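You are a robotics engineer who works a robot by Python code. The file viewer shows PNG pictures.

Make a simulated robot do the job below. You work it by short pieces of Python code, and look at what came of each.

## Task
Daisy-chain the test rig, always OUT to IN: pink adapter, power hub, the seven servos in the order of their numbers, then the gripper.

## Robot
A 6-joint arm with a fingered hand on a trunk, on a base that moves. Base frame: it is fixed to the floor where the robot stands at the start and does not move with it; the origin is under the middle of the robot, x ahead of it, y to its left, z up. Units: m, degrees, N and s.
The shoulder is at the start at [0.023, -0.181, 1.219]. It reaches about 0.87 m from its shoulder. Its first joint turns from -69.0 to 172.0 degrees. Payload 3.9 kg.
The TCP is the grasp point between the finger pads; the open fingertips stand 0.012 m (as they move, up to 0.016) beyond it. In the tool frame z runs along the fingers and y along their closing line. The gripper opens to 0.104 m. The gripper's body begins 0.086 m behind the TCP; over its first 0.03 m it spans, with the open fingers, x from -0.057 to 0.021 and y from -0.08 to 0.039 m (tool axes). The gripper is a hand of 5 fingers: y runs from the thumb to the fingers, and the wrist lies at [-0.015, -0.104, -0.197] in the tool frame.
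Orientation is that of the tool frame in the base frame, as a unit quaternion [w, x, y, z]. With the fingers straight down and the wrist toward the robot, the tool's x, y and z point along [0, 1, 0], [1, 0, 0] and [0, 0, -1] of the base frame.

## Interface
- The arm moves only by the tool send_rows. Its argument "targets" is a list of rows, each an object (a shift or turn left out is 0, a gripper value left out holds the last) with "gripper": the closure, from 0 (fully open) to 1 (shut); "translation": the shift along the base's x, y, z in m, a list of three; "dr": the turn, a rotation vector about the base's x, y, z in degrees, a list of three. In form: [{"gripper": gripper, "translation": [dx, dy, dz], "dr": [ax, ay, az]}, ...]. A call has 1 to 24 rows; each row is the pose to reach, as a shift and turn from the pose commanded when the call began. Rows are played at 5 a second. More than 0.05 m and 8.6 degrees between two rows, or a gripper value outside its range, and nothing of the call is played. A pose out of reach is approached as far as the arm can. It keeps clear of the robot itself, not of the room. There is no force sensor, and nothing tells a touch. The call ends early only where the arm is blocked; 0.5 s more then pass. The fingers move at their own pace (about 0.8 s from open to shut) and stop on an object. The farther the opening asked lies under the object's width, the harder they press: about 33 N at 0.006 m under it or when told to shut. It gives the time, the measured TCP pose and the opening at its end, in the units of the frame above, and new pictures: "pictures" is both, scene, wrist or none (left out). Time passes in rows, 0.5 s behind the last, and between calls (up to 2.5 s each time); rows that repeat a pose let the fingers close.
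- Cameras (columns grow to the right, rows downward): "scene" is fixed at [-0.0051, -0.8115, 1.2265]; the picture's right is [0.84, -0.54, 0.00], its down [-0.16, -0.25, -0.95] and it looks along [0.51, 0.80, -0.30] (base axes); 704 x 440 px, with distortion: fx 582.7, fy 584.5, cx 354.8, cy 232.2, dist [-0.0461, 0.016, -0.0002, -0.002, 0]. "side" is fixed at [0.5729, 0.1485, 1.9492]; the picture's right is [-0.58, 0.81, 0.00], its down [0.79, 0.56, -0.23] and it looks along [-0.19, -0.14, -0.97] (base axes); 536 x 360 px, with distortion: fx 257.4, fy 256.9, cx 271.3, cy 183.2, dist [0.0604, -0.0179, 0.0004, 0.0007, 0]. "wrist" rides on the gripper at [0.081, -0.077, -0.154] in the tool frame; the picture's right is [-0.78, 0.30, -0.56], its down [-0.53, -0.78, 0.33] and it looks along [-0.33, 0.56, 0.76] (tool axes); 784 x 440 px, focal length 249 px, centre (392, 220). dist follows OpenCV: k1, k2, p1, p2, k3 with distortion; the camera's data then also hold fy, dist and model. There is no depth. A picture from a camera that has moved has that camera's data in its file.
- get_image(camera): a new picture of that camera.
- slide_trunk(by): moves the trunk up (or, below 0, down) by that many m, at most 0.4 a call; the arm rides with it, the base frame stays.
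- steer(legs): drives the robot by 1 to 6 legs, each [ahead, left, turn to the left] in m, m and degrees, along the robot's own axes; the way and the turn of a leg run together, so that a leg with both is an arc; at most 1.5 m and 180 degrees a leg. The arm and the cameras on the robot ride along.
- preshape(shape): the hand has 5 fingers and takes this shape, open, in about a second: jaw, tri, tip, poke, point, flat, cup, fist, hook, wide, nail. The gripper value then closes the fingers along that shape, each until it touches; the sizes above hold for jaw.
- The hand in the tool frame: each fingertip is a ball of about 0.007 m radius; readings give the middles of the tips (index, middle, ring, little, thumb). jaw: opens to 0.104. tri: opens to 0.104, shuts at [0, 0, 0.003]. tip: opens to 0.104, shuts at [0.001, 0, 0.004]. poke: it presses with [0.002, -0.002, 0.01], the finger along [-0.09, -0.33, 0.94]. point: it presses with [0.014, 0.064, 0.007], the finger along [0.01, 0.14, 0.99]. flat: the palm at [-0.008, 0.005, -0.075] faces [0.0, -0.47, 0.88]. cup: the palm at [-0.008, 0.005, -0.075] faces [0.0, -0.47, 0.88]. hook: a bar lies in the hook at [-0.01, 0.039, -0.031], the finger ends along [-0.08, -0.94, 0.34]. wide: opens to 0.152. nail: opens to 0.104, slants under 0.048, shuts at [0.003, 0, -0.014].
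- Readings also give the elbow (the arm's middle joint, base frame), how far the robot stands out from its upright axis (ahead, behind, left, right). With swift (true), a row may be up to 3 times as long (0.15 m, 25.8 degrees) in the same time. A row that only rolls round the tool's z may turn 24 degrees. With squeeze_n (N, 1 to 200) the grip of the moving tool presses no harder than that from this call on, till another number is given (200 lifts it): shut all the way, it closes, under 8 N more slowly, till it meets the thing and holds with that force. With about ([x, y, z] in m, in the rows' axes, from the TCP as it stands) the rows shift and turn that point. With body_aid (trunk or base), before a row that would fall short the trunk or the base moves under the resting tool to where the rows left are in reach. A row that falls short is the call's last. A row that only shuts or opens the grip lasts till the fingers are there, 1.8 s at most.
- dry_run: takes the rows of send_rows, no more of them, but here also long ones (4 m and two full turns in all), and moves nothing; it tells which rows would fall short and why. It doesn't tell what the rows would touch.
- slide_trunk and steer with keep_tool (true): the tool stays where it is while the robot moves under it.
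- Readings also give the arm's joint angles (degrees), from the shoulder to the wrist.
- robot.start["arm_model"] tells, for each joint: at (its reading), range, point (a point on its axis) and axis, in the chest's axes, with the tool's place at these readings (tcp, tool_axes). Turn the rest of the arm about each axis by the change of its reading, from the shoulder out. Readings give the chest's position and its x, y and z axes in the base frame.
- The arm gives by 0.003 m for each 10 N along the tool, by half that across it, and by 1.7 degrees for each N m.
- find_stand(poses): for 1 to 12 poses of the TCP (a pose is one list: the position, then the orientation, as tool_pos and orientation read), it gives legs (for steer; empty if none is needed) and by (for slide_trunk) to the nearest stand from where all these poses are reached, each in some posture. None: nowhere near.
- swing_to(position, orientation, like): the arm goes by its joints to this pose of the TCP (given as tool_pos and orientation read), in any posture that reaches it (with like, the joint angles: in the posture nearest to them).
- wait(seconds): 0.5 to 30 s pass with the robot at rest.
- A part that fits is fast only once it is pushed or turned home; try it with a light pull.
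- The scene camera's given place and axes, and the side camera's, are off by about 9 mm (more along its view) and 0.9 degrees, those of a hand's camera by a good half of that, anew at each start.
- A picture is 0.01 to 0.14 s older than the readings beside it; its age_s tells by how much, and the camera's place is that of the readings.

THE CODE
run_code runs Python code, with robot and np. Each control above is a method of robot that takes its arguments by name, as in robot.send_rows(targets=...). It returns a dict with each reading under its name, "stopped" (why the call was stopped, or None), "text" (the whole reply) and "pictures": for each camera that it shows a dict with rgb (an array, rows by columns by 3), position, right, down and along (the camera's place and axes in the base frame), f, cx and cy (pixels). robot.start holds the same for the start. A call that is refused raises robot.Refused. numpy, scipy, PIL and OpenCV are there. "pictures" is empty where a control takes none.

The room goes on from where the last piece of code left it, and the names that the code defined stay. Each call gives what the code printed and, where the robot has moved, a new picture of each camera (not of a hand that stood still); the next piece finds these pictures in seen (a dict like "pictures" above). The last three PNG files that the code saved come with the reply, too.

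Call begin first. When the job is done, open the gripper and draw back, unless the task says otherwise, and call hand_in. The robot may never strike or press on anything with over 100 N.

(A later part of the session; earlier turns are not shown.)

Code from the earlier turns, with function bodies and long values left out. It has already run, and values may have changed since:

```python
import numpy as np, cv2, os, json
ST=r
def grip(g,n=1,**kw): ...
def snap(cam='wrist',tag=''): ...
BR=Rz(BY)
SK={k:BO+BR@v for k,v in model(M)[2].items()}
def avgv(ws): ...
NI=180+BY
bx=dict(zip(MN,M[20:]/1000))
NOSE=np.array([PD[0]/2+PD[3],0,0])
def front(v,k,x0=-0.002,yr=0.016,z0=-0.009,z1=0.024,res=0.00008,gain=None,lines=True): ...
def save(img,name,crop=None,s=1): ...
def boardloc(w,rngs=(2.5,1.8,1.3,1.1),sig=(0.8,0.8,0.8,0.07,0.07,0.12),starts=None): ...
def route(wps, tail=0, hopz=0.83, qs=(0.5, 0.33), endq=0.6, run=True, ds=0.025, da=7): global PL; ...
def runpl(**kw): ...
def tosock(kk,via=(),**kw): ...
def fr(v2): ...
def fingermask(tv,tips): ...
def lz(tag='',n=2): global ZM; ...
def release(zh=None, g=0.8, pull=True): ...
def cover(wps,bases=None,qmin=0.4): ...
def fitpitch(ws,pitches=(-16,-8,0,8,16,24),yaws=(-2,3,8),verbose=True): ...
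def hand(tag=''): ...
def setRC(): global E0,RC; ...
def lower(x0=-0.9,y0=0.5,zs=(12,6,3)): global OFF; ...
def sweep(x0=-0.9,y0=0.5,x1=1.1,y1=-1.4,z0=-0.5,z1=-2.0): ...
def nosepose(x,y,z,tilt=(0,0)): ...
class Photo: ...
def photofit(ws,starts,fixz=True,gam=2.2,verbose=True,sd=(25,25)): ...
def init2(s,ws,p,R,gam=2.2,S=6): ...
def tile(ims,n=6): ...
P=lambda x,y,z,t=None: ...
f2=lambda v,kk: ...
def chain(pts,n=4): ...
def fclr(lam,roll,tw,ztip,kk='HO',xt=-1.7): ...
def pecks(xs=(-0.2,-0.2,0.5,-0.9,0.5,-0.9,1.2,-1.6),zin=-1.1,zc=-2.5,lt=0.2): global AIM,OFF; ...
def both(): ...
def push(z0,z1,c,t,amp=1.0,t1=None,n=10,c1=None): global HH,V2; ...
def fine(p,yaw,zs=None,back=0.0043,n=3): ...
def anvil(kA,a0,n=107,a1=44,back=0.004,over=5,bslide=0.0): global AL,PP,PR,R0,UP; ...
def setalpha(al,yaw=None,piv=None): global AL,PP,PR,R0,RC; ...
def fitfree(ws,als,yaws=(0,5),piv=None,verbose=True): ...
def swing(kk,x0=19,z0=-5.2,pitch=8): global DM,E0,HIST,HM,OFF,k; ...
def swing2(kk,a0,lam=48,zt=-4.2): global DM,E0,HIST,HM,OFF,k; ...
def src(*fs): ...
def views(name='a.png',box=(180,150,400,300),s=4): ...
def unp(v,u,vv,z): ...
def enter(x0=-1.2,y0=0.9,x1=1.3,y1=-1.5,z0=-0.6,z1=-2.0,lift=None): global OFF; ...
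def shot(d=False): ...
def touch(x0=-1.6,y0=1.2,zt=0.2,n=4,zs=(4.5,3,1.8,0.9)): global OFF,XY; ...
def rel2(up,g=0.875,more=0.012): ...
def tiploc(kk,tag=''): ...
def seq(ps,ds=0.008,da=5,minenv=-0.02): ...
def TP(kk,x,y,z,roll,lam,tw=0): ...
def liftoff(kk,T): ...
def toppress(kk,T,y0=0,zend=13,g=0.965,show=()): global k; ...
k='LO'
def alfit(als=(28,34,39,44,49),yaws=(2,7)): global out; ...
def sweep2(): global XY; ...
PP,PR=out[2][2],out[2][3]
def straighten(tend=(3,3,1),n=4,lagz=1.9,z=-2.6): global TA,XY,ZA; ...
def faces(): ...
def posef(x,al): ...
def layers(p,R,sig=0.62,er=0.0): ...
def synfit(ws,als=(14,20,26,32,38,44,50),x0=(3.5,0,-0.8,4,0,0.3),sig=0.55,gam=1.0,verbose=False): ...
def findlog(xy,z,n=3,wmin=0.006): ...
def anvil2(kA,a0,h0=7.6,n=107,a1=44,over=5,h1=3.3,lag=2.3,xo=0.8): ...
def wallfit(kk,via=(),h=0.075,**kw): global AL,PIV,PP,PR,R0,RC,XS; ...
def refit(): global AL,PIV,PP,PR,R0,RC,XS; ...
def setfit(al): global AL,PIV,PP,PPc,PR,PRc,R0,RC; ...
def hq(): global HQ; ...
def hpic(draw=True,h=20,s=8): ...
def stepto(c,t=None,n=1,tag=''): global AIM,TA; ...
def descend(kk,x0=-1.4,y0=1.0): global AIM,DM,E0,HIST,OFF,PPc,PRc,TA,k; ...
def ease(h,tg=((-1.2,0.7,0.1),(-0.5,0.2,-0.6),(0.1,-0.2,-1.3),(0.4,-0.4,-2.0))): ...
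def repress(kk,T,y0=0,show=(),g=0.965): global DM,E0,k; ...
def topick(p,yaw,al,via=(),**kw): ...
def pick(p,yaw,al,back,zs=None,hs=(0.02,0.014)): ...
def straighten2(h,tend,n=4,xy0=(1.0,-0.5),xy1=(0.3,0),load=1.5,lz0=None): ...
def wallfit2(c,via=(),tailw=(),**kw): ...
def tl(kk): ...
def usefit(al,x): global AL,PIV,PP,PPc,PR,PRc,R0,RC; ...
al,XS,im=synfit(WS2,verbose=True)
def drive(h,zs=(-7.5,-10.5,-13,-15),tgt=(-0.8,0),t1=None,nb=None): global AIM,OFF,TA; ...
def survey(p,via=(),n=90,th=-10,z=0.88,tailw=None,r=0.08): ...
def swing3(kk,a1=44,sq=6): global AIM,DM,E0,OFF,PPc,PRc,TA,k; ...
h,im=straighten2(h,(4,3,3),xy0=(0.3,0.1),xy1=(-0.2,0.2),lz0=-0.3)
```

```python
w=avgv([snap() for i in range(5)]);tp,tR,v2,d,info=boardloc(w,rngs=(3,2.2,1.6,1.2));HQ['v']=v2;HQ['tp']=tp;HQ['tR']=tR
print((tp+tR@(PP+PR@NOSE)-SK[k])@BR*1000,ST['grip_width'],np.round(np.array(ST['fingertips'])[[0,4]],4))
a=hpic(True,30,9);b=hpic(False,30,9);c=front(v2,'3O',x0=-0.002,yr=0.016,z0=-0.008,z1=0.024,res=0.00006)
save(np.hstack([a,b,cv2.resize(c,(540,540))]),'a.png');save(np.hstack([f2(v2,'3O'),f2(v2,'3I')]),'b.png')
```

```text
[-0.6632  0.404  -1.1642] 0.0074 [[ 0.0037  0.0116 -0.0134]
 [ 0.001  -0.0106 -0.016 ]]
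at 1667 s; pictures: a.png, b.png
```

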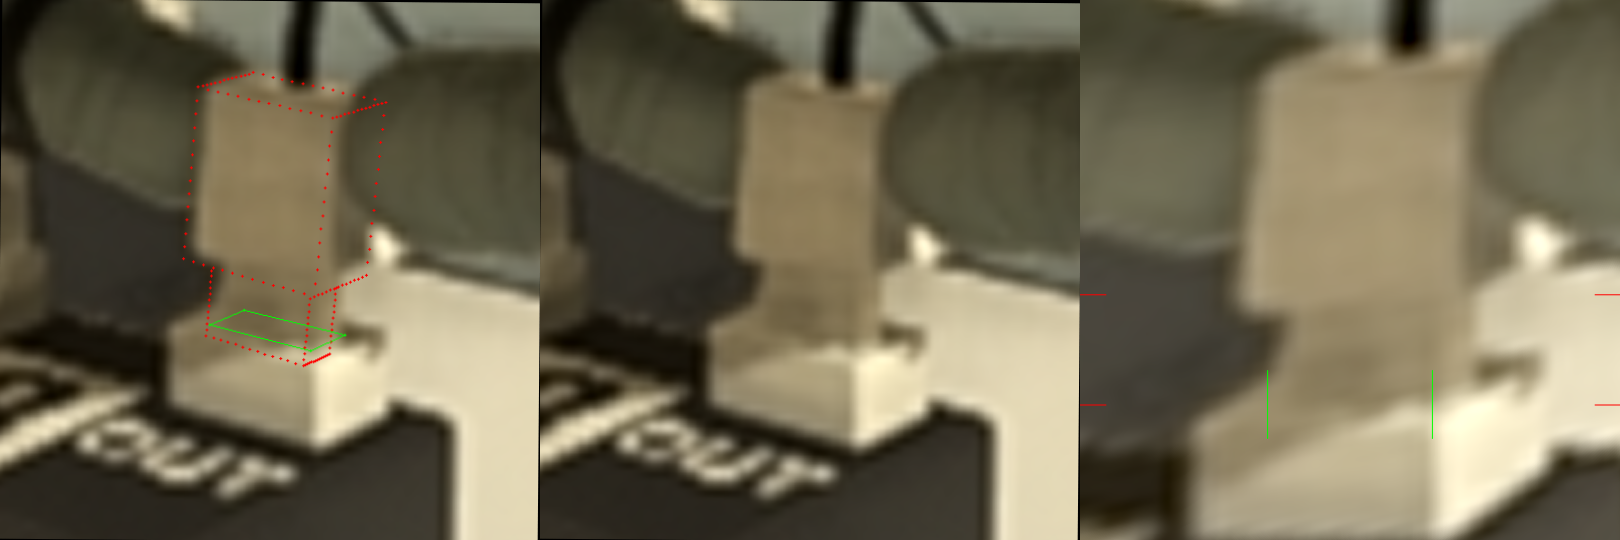

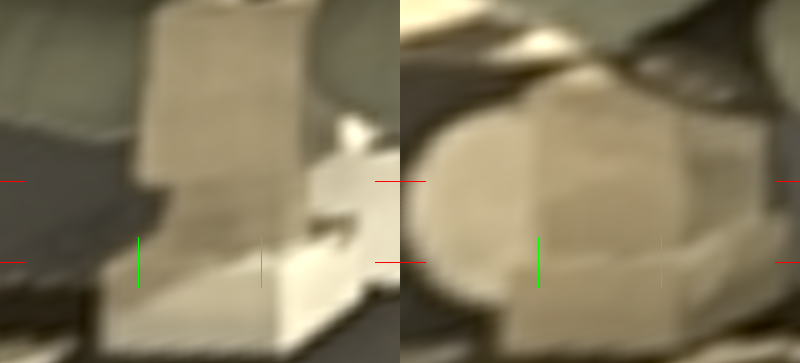

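```python
ims=[]
def fr(): return np.vstack([hpic(True),cv2.resize(front(HQ['v'],k,x0=-0.002,yr=0.016,z0=-0.008,z1=0.024,res=0.0001),(320,320))])
h=stepto(AIM+[0,0.3,2.8],(4,6,3),n=2);ims.append(fr())
h=stepto(AIM+np.r_[(np.array([-0.7,1.4])-h[:2])*0.9,0],n=1);ims.append(fr())
h=stepto(AIM+np.r_[(np.array([-0.7,1.4])-h[:2])*0.6,-1.3],n=1);ims.append(fr())
h=stepto(AIM+np.r_[(np.array([-0.5,1.2])-h[:2])*0.6,-1.3],(4,4,3),n=2);ims.append(fr())
save(np.hstack(ims),'a.png')
```

```text
aim [-1.8  1.  -0.3] hand [-0.51  0.97 -0.71] lag [ 1.3 -0.  -0.4] 88 0.0075
 aim [-1.9  1.4 -0.3] hand [-0.46  1.33 -0.45] lag [ 1.5 -0.1 -0.1] 82 0.0076
 aim [-2.1  1.5 -1.6] hand [-0.36  1.54 -0.79] lag [1.7 0.1 0.8] 81 0.0079
 aim [-2.2  1.3 -2.9] hand [-1.39  1.19 -1.37] lag [ 0.8 -0.1  1.5] 68 0.0079
at 1670 s; pictures: scene, wrist, side, a.png
```

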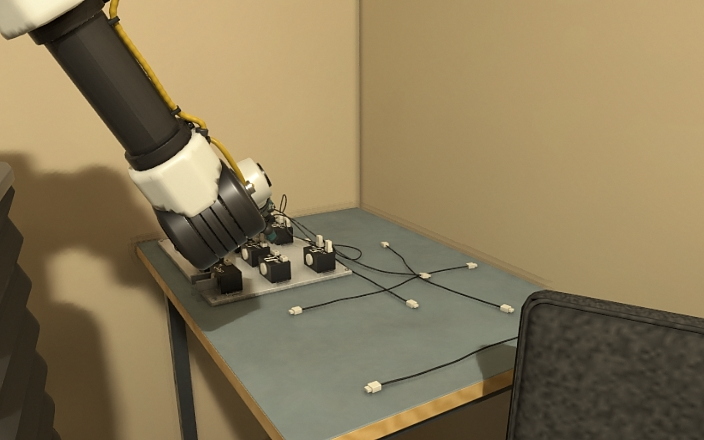

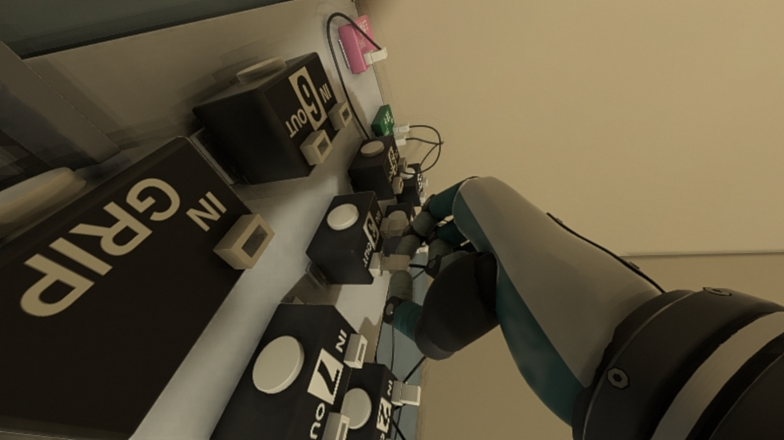

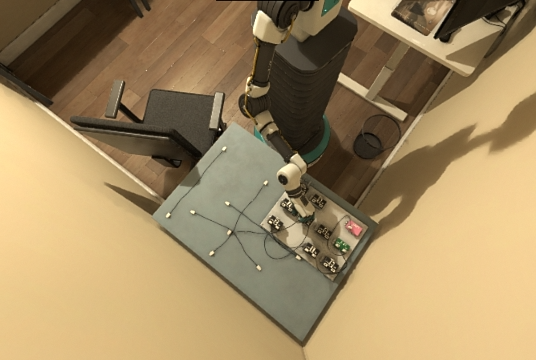

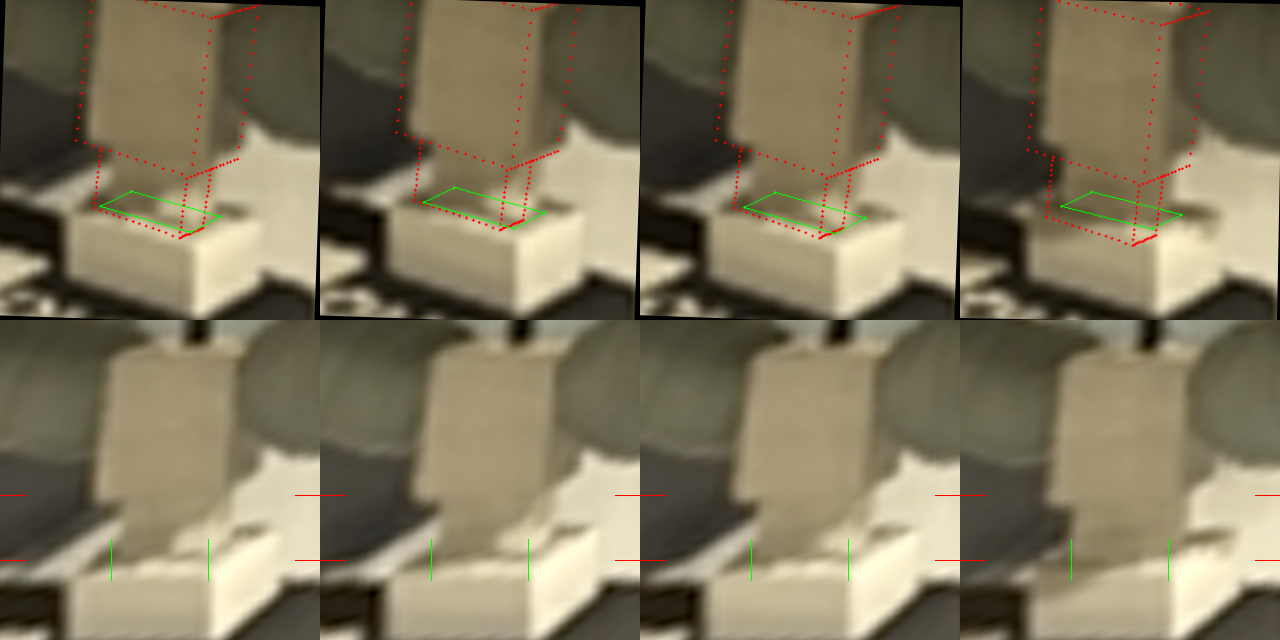

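```python
h,im=drive(h,zs=(-5.5,-8),tgt=(-1.3,0.6),t1=(4,3,3),nb='3I');save(im,'a.png')
```

```text
push -5.5 lag [0.8 0.2 3.6] hand [-1.29  0.88 -1.79] (75, 99) [0.17 0.13 0.11] 0.0075
push -8.0 lag [1.  0.4 5.5] hand [-1.09  0.91 -2.51] (67, 87) [0.17 0.13 0.12] 0.008
at 1675 s; pictures: scene, wrist, side, a.png
```

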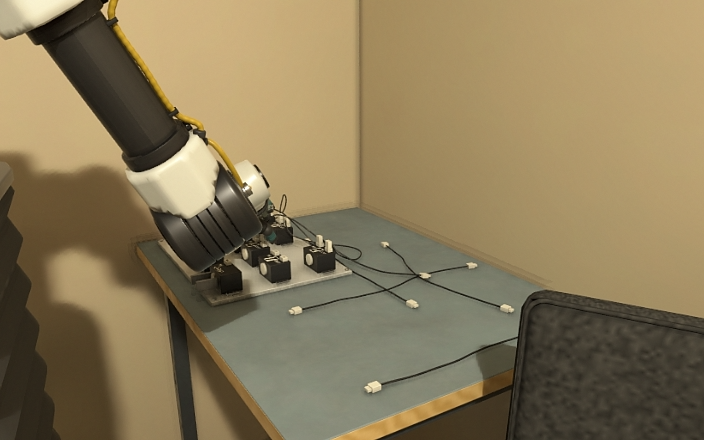

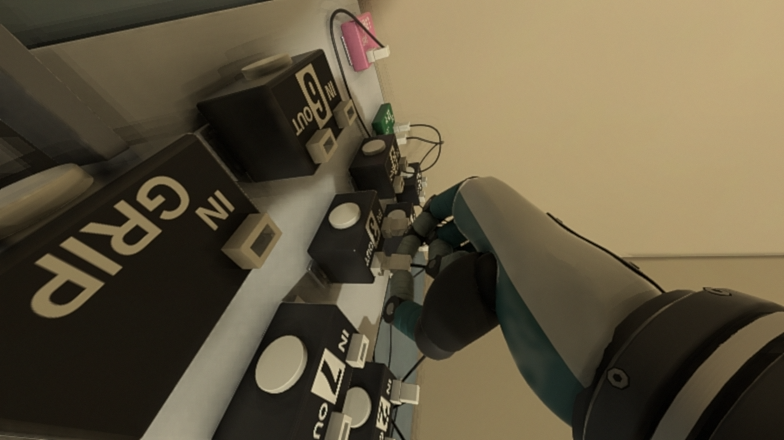

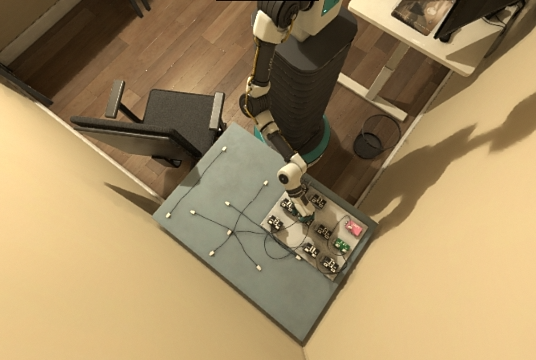

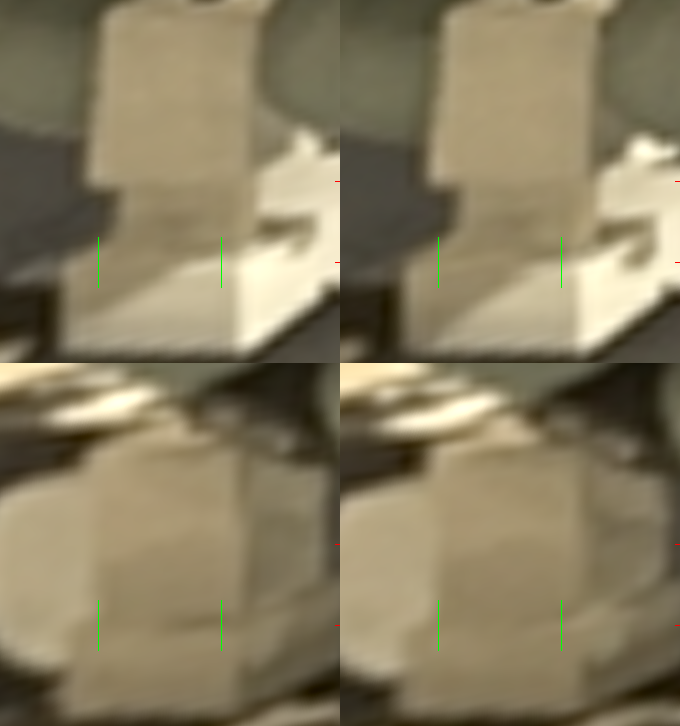

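```python
h=stepto(AIM+[0,0,6.5],n=3);grip(1.0,2,squeeze_n=12);a=fr()
h=stepto(AIM+[0,0,4],(4,12,3),n=2);b=fr()
h=stepto(AIM+[0,0,25],(2,10,1),n=4)
ZP=1.5
im=wallfit2((0.44,0.13,0.94),tailw=tl('3O'))
save(np.hstack([a,b]),'a.png');save(im,'b.png')
```

```text
aim [-2.1  0.5 -1.5] hand [-1.33  0.62 -1.81] lag [ 0.8  0.1 -0.4] 77 0.0075
 aim [-2.1  0.5  2.5] hand [-1.56  0.7   2.22] lag [ 0.6  0.2 -0.4] 96 0.008
 aim [-2.1  0.5 27.5] hand [-2.14  1.51 27.67] lag [-0.   1.1  0.1] 105 0.0081
same stand, u 1.24
planned in 0 s
hover dp [-1.   0.5 -0.2] w 0.0081 [0.0045, 0.0111, -0.014] [0.0022, -0.0107, -0.015]
26:370 32:325 38:286 44:261 50:248 56:249 | alpha 52.5 x [ 2.  -0.3  1.4  3.9  2.2  0.9]
at 1682 s; pictures: scene, wrist, side, a.png, b.png
```

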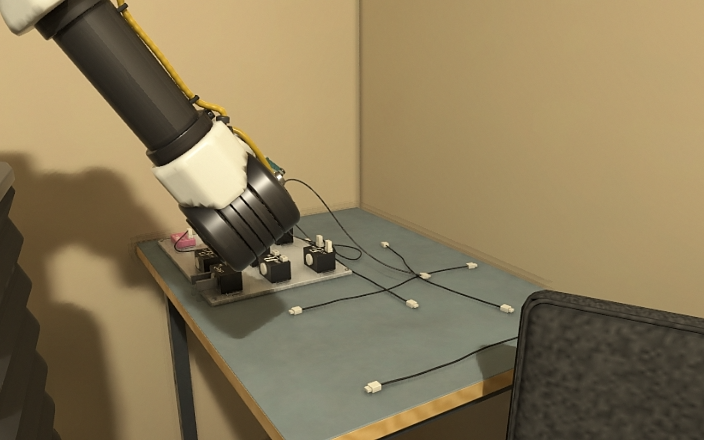

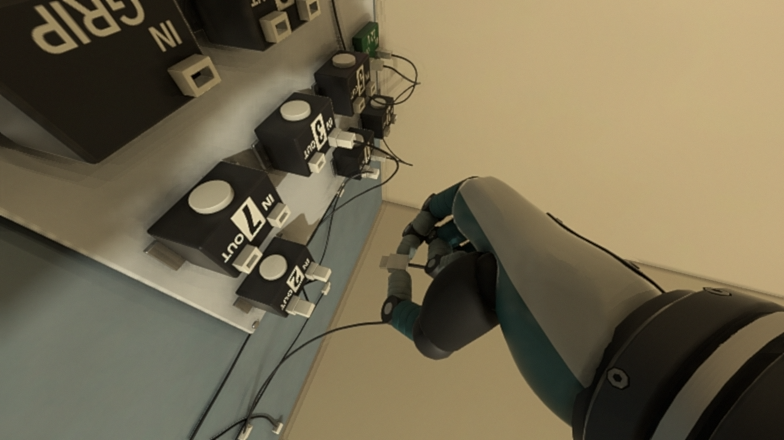

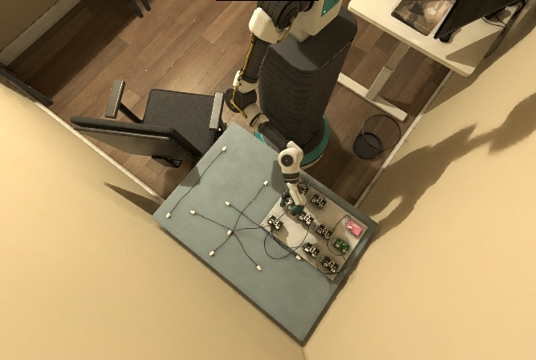

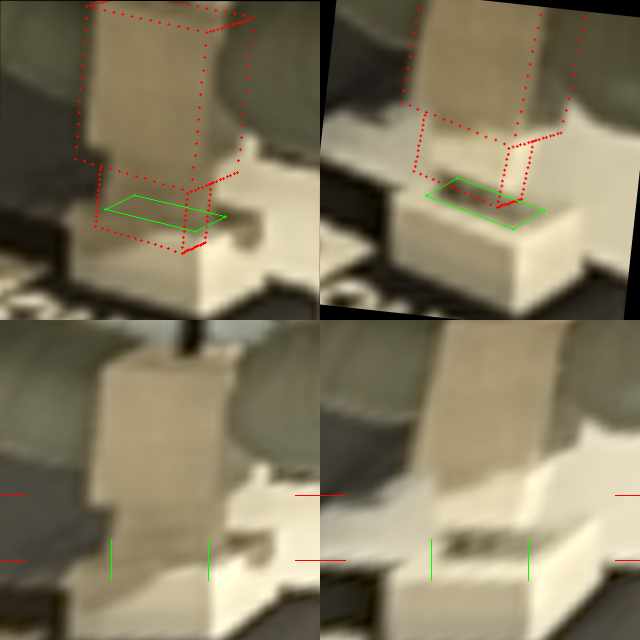

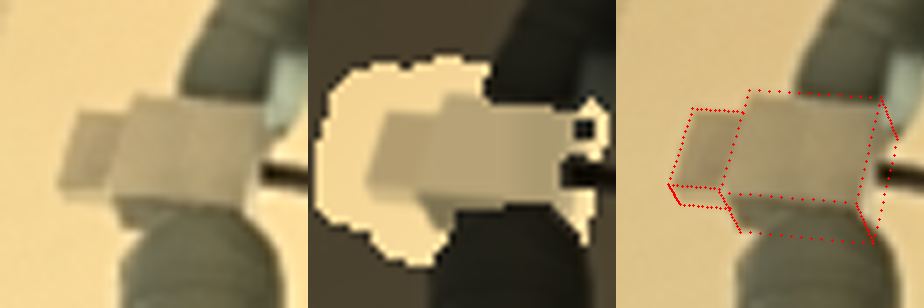

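```python
usefit(51,XS)
route(tl('3O'),tail=2,hopz=0.86)
TI=(7,19,2);h=descend('3O',x0=-1.2,y0=1.2);a=np.vstack([hpic(),hpic(False)])
h,im=ease(h,tg=((-1.1,1.2,0.3),(-0.9,1.1,-0.6)));save(np.hstack([a,im]),'a.png')
```

```text
same stand, u 1.24
planned in 0 s
loc e [-0.9  1.3 -0.9] d [-0.  -0.9  0.1 -0.  -0.1 -0.1] (90, 117, array([0.12, 0.1 , 0.13, 0.06, 0.1 , 0.06]))
 aim [-1.2  1.2  9. ] hand [-0.78  1.84  9.3 ] lag [0.4 0.6 0.2] 87 0.0081
 aim [-1.5  0.7  5.4] hand [-1.48  0.93  5.03] lag [ 0.1  0.2 -0.4] 89 0.0081
 aim [-1.3  0.9  3.6] hand [-1.67  0.66  3.14] lag [-0.3 -0.3 -0.5] 94 0.0081
 aim [-0.9  1.3  2.3] hand [-1.2   1.79  2.47] lag [-0.3  0.4  0.1] 93 0.0081
 aim [-0.9  0.9  1.8] hand [-0.79  1.27  1.83] lag [ 0.2  0.3 -0. ] 88 0.0081
 aim [-1.3  0.9  0.2] hand [-0.61  0.97  0.46] lag [0.6 0.1 0.2] 84 0.0081
 aim [-1.2  0.8 -0.7] hand [-0.8   0.61 -0.26] lag [ 0.5 -0.2  0.4] 96 0.0079
at 1690 s; pictures: scene, wrist, side, a.png
```

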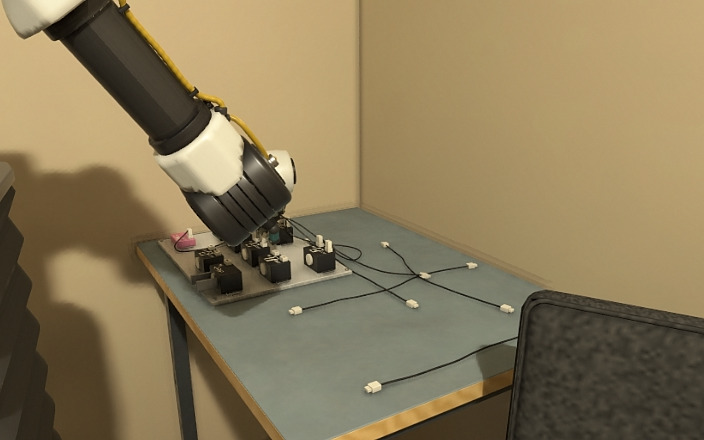

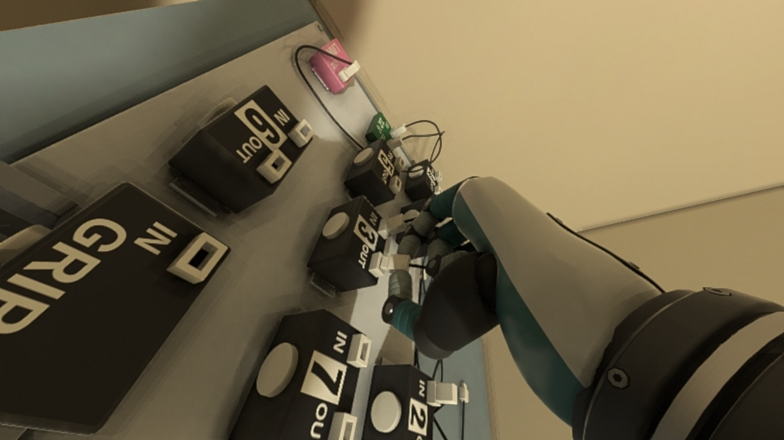

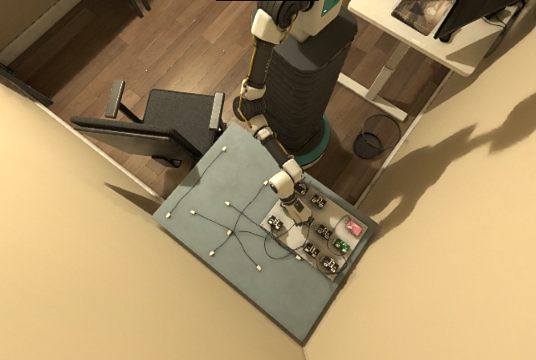

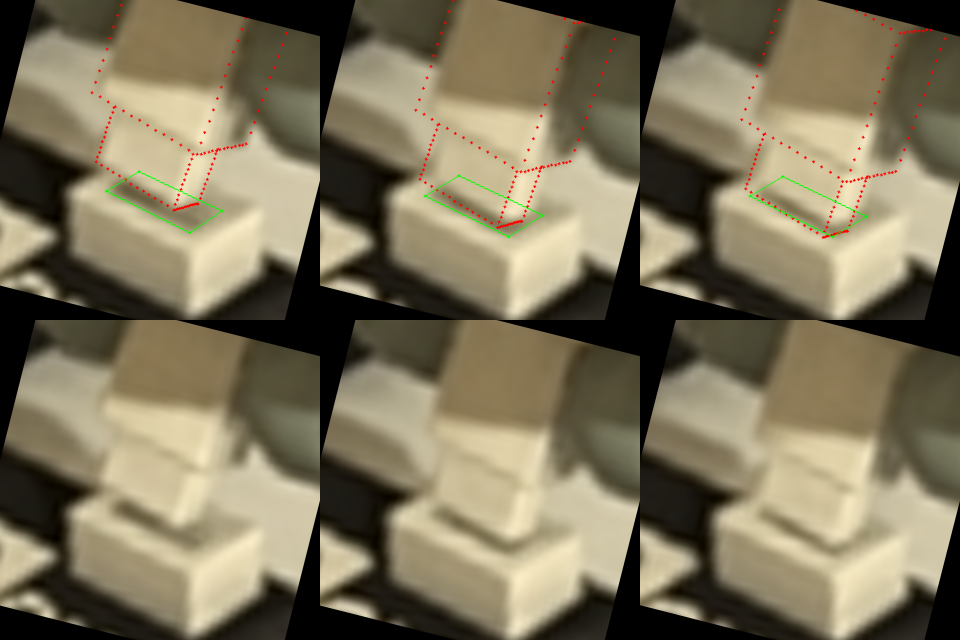

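```python
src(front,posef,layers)
print(NOSE,[ (n_,globals()[n_]) for n_ in ('PB','PN','BODY','PLUG') if n_ in globals()])
w=avgv([snap() for i in range(8)]);tp,tR,v2,d,info=boardloc(w,rngs=(3,2.2,1.6,1.2));HQ['v']=v2;HQ['tp']=tp;HQ['tR']=tR
print((tp+tR@(PP+PR@NOSE)-SK[k])@BR*1000, (v2['position']-SK[k])@BR if 'position' in v2 else v2.keys())
def enh(a,lo=70,hi=235): return np.clip((a.astype(float)-lo)/(hi-lo)*255,0,255).astype(np.uint8)
save(np.hstack([enh(hpic(True,14,24)),enh(hpic(False,14,24))]),'a.png')
```

```text
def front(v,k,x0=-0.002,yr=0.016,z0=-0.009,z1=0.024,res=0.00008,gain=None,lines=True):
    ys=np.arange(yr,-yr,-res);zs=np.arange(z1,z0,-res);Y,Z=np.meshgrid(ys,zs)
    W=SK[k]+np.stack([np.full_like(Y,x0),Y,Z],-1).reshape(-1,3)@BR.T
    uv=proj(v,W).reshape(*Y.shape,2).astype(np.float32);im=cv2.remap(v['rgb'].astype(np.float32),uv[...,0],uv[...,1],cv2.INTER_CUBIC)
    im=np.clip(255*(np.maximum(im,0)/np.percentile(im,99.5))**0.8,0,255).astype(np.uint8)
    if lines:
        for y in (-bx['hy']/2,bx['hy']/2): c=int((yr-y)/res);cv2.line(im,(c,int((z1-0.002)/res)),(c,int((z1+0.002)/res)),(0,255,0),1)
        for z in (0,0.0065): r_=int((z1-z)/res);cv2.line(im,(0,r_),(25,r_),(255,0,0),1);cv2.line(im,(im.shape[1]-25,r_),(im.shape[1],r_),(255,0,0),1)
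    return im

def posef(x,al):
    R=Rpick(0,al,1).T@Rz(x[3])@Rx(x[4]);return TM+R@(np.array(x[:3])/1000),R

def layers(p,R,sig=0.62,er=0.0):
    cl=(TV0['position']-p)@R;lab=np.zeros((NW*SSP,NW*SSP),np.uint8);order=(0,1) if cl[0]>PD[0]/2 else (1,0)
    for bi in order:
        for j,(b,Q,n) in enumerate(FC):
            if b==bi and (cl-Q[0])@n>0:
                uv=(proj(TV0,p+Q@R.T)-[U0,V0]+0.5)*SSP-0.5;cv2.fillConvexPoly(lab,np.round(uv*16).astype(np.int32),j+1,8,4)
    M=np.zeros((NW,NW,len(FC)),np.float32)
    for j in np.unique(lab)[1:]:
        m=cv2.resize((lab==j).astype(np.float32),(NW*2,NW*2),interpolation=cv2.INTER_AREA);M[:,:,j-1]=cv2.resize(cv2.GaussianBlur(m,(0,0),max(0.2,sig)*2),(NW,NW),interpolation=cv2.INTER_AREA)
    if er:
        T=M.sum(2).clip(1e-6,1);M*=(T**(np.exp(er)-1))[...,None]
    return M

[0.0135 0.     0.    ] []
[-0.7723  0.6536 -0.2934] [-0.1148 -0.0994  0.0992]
at 1690 s; pictures: a.png
```

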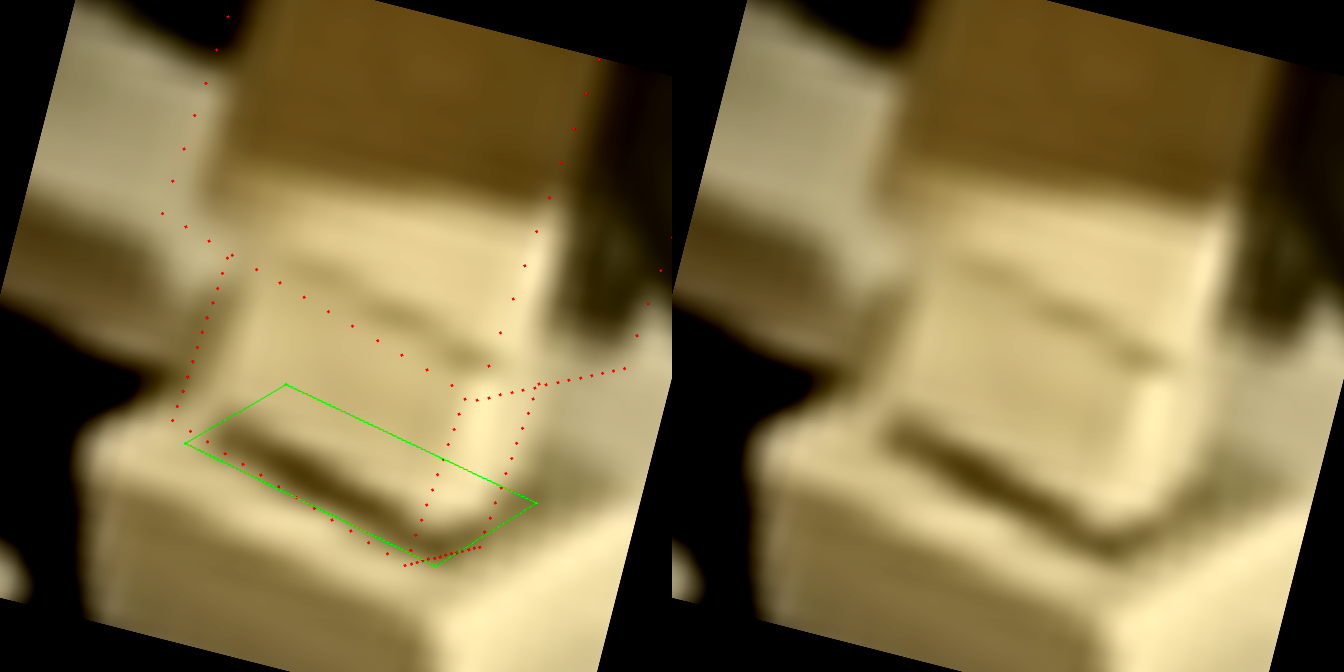

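```python
ims=[]
def big(): return np.vstack([enh(hpic(True,12,16)),enh(hpic(False,12,16))])
h=stepto(AIM+[-0.5,-0.5,0],(8,19,0),n=1);ims.append(big())
h=stepto(AIM+[0,-0.6,-0.3],n=1);ims.append(big())
h=stepto(AIM+[0.2,-0.4,-0.5],n=1);ims.append(big())
h=stepto(AIM+[0.6,0,-0.5],n=1);ims.append(big())
save(np.hstack(ims),'a.png')
```

```text
aim [-1.7  0.3 -0.7] hand [-0.77  0.58 -0.35] lag [1.  0.3 0.4] 90 0.0081
 aim [-1.7 -0.3 -1. ] hand [-0.86  0.08 -0.4 ] lag [0.9 0.4 0.6] 100 0.0081
 aim [-1.5 -0.7 -1.5] hand [-0.57  0.27 -0.71] lag [1.  1.  0.8] 98 0.0081
 aim [-0.9 -0.7 -2. ] hand [-0.66  0.14 -0.65] lag [0.3 0.9 1.4] 98 0.0081
at 1694 s; pictures: scene, wrist, side, a.png
```

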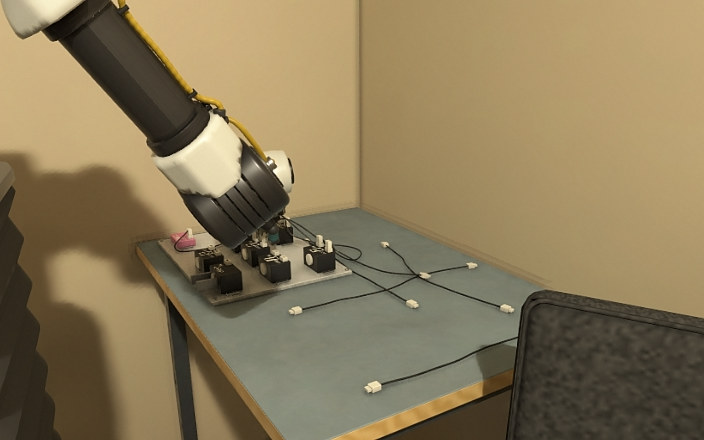

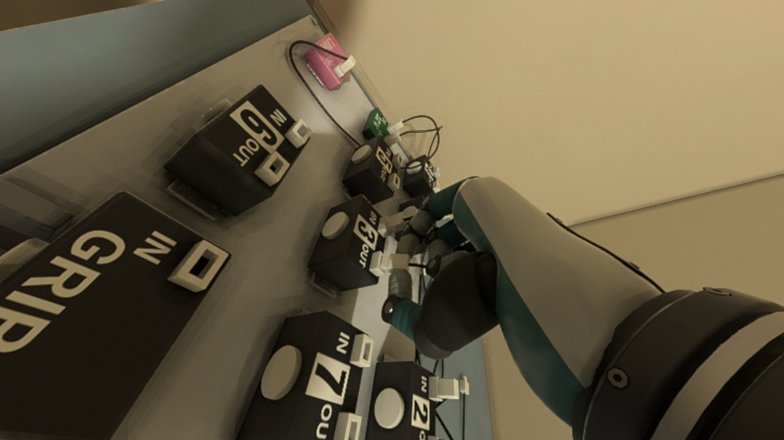

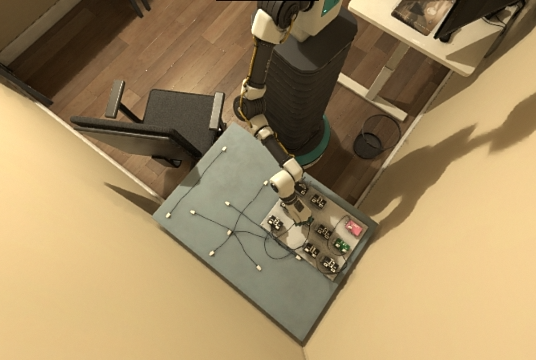

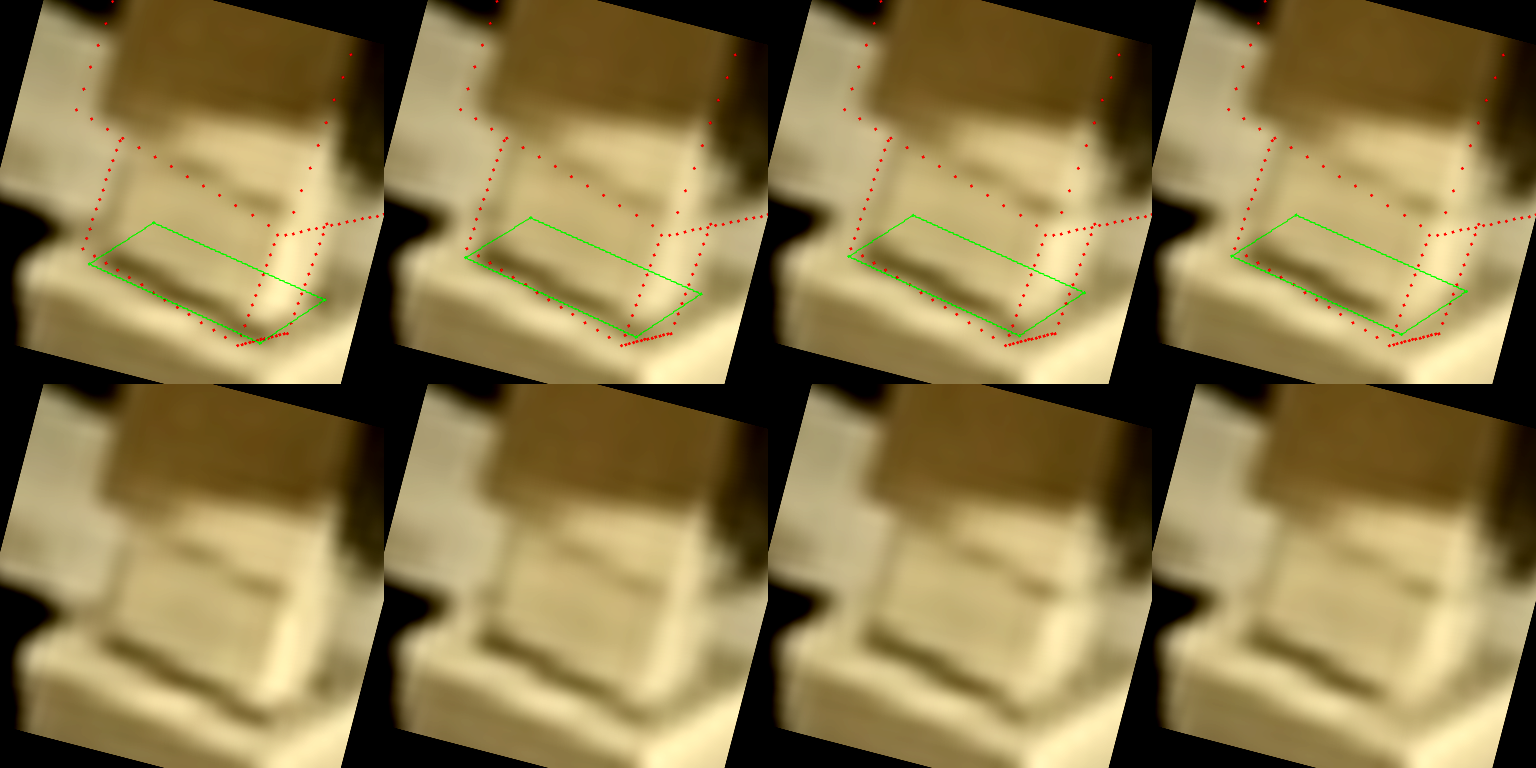

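```python
ims=[]
h=stepto(AIM+[-0.7,0.2,-0.7],(7,16,0),n=2);ims.append(big())
h=stepto(AIM+[-0.5,0.1,-0.5],(6,12,0),n=3);ims.append(big())
h=stepto(AIM+[-0.2,0.1,-0.5],(5,8,0),n=3);ims.append(big())
h=stepto(AIM+[0,0,-0.5],(4.5,4,0),n=3);ims.append(big())
save(np.hstack(ims),'a.png');save(np.hstack([f2(HQ['v'],'3O'),f2(HQ['v'],'3I')]),'b.png')
```

```text
aim [-1.6 -0.5 -2.7] hand [-0.78  0.25 -1.21] lag [0.9 0.7 1.4] 103 0.0081
 aim [-2.1 -0.4 -3.2] hand [-0.87 -0.07 -1.44] lag [1.3 0.3 1.8] 89 0.0081
 aim [-2.3 -0.3 -3.7] hand [-1.23 -0.13 -1.98] lag [1.1 0.2 1.7] 85 0.0081
 aim [-2.3 -0.3 -4.2] hand [-1.24 -0.03 -2.17] lag [1.2 0.2 1.9] 79 0.0081
at 1702 s; pictures: scene, wrist, side, a.png, b.png
```

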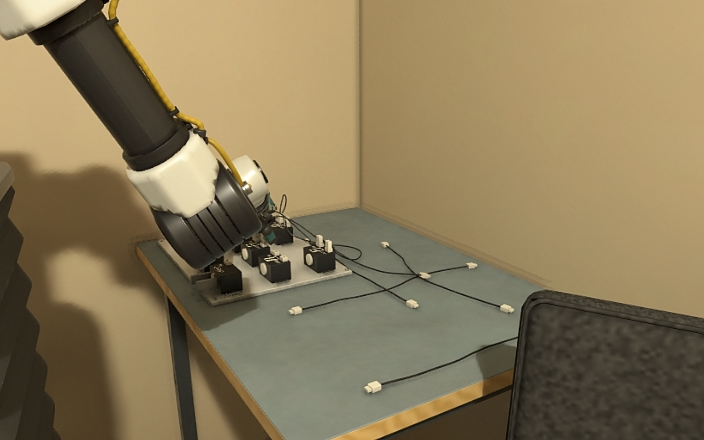

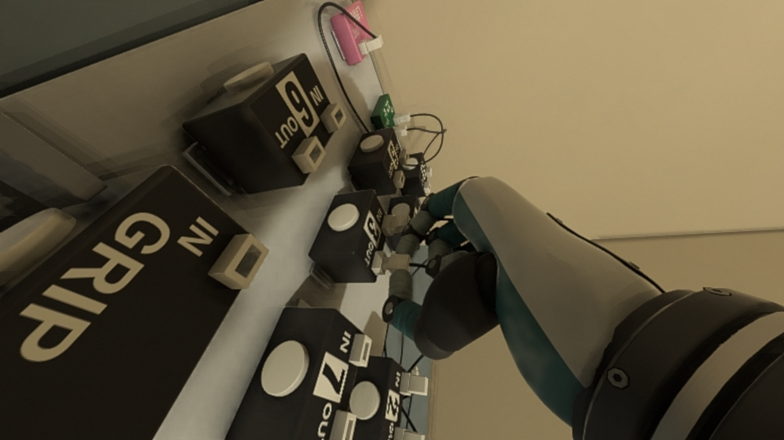

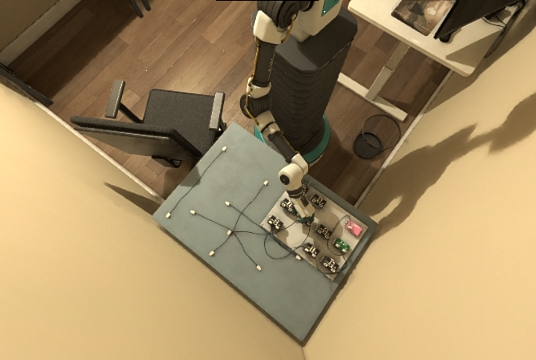

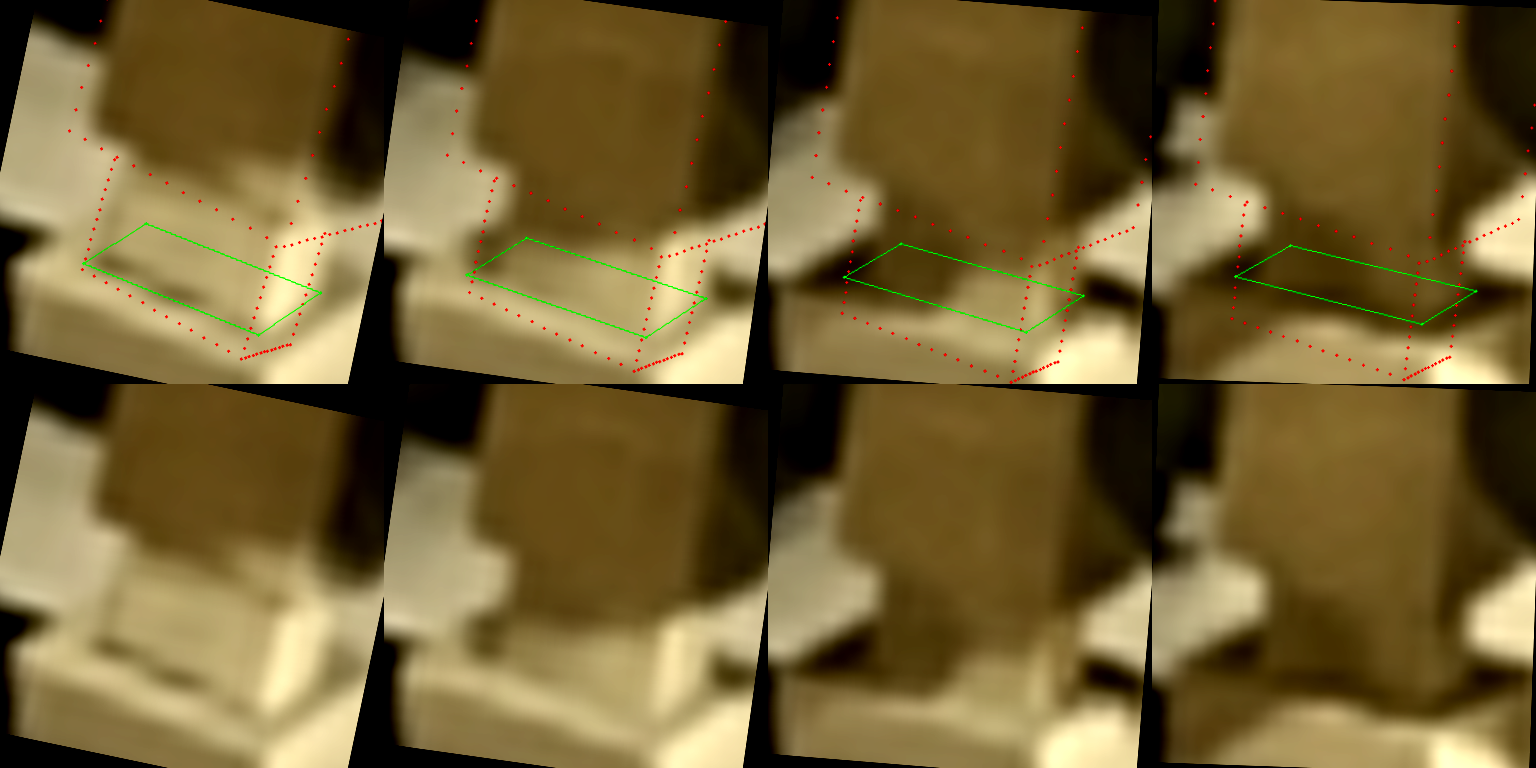

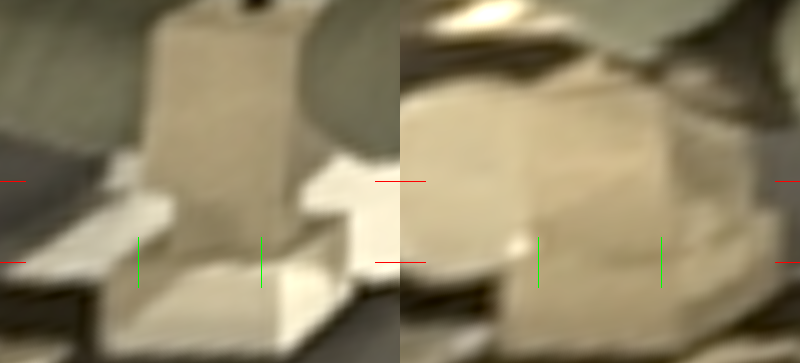

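```python
h,im=drive(h,zs=(-7.5,-10.5),tgt=(-1.6,0),t1=(3.5,1.5,1.5),nb='3I');save(im,'a.png')
```

```text
push -7.5 lag [ 1.4 -0.3  5.3] hand [-1.36 -0.42 -2.14] (75, 99) [0.11 0.12 0.1 ] 0.0076
push -10.5 lag [ 1.4 -0.5  7.8] hand [-1.49 -0.27 -2.67] (77, 100) [0.11 0.12 0.1 ] 0.0075
at 1707 s; pictures: scene, wrist, side, a.png
```

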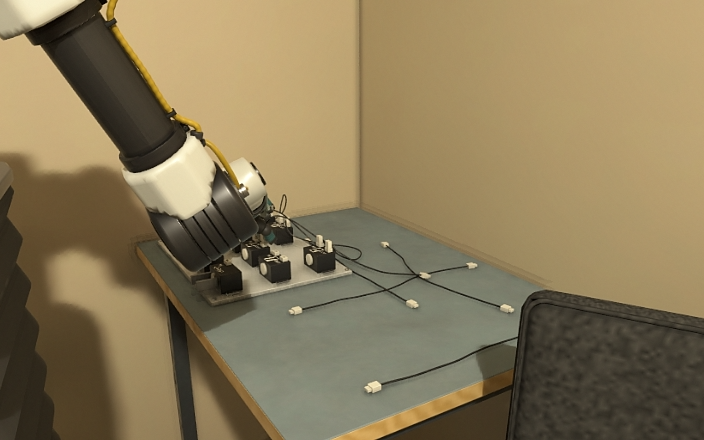

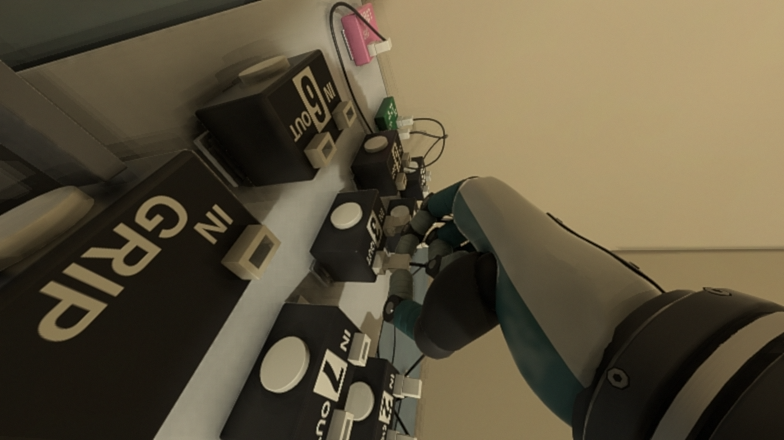

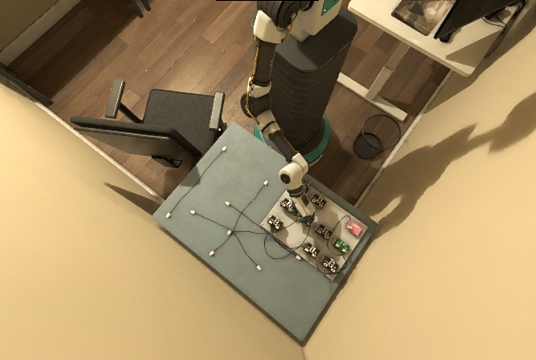

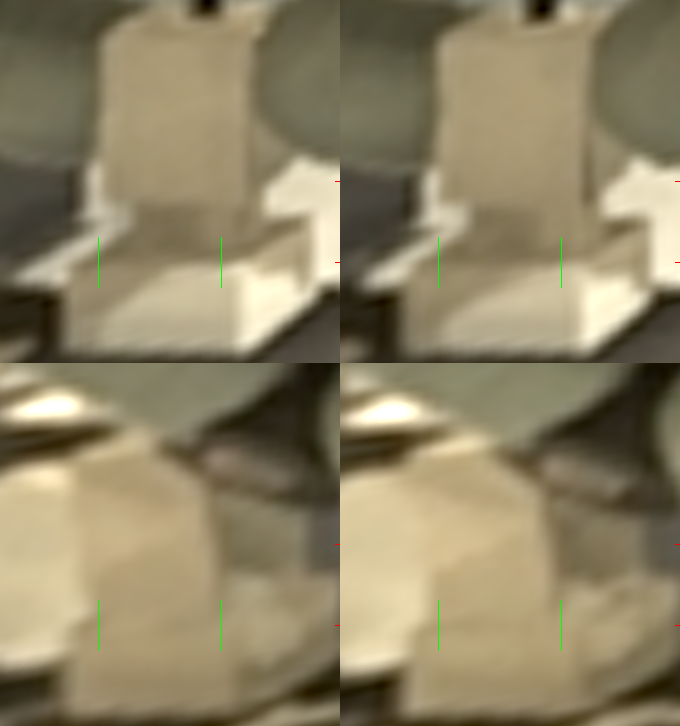

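```python
ims=[]
def two(): return np.vstack([f2(HQ['v'],k)[:,40:380],f2(HQ['v'],k[0]+'I')[:,40:380]])
h=stepto(np.r_[AIM[:2],-3.0],n=3);ims.append(two())
grip(1.0,3,squeeze_n=1.5)
h=stepto(AIM+[0,0.7,1.0],(6,1.5,2),n=3);ims.append(two())
h=stepto(AIM+[0,0.6,1.2],(8,1.5,3),n=3);ims.append(two())
save(np.hstack(ims),'a.png')
```

```text
aim [-2.9  0.2 -3. ] hand [-1.67 -0.49 -2.29] lag [ 1.3 -0.7  0.6] 75 0.0066
 aim [-2.9  0.9 -2. ] hand [-2.65  1.02 -1.6 ] lag [0.3 0.2 0.3] 69 0.0079
 aim [-2.9  1.5 -0.8] hand [-2.39  1.48 -1.18] lag [ 0.6  0.1 -0.5] 74 0.0078
at 1712 s; pictures: scene, wrist, side, a.png
```

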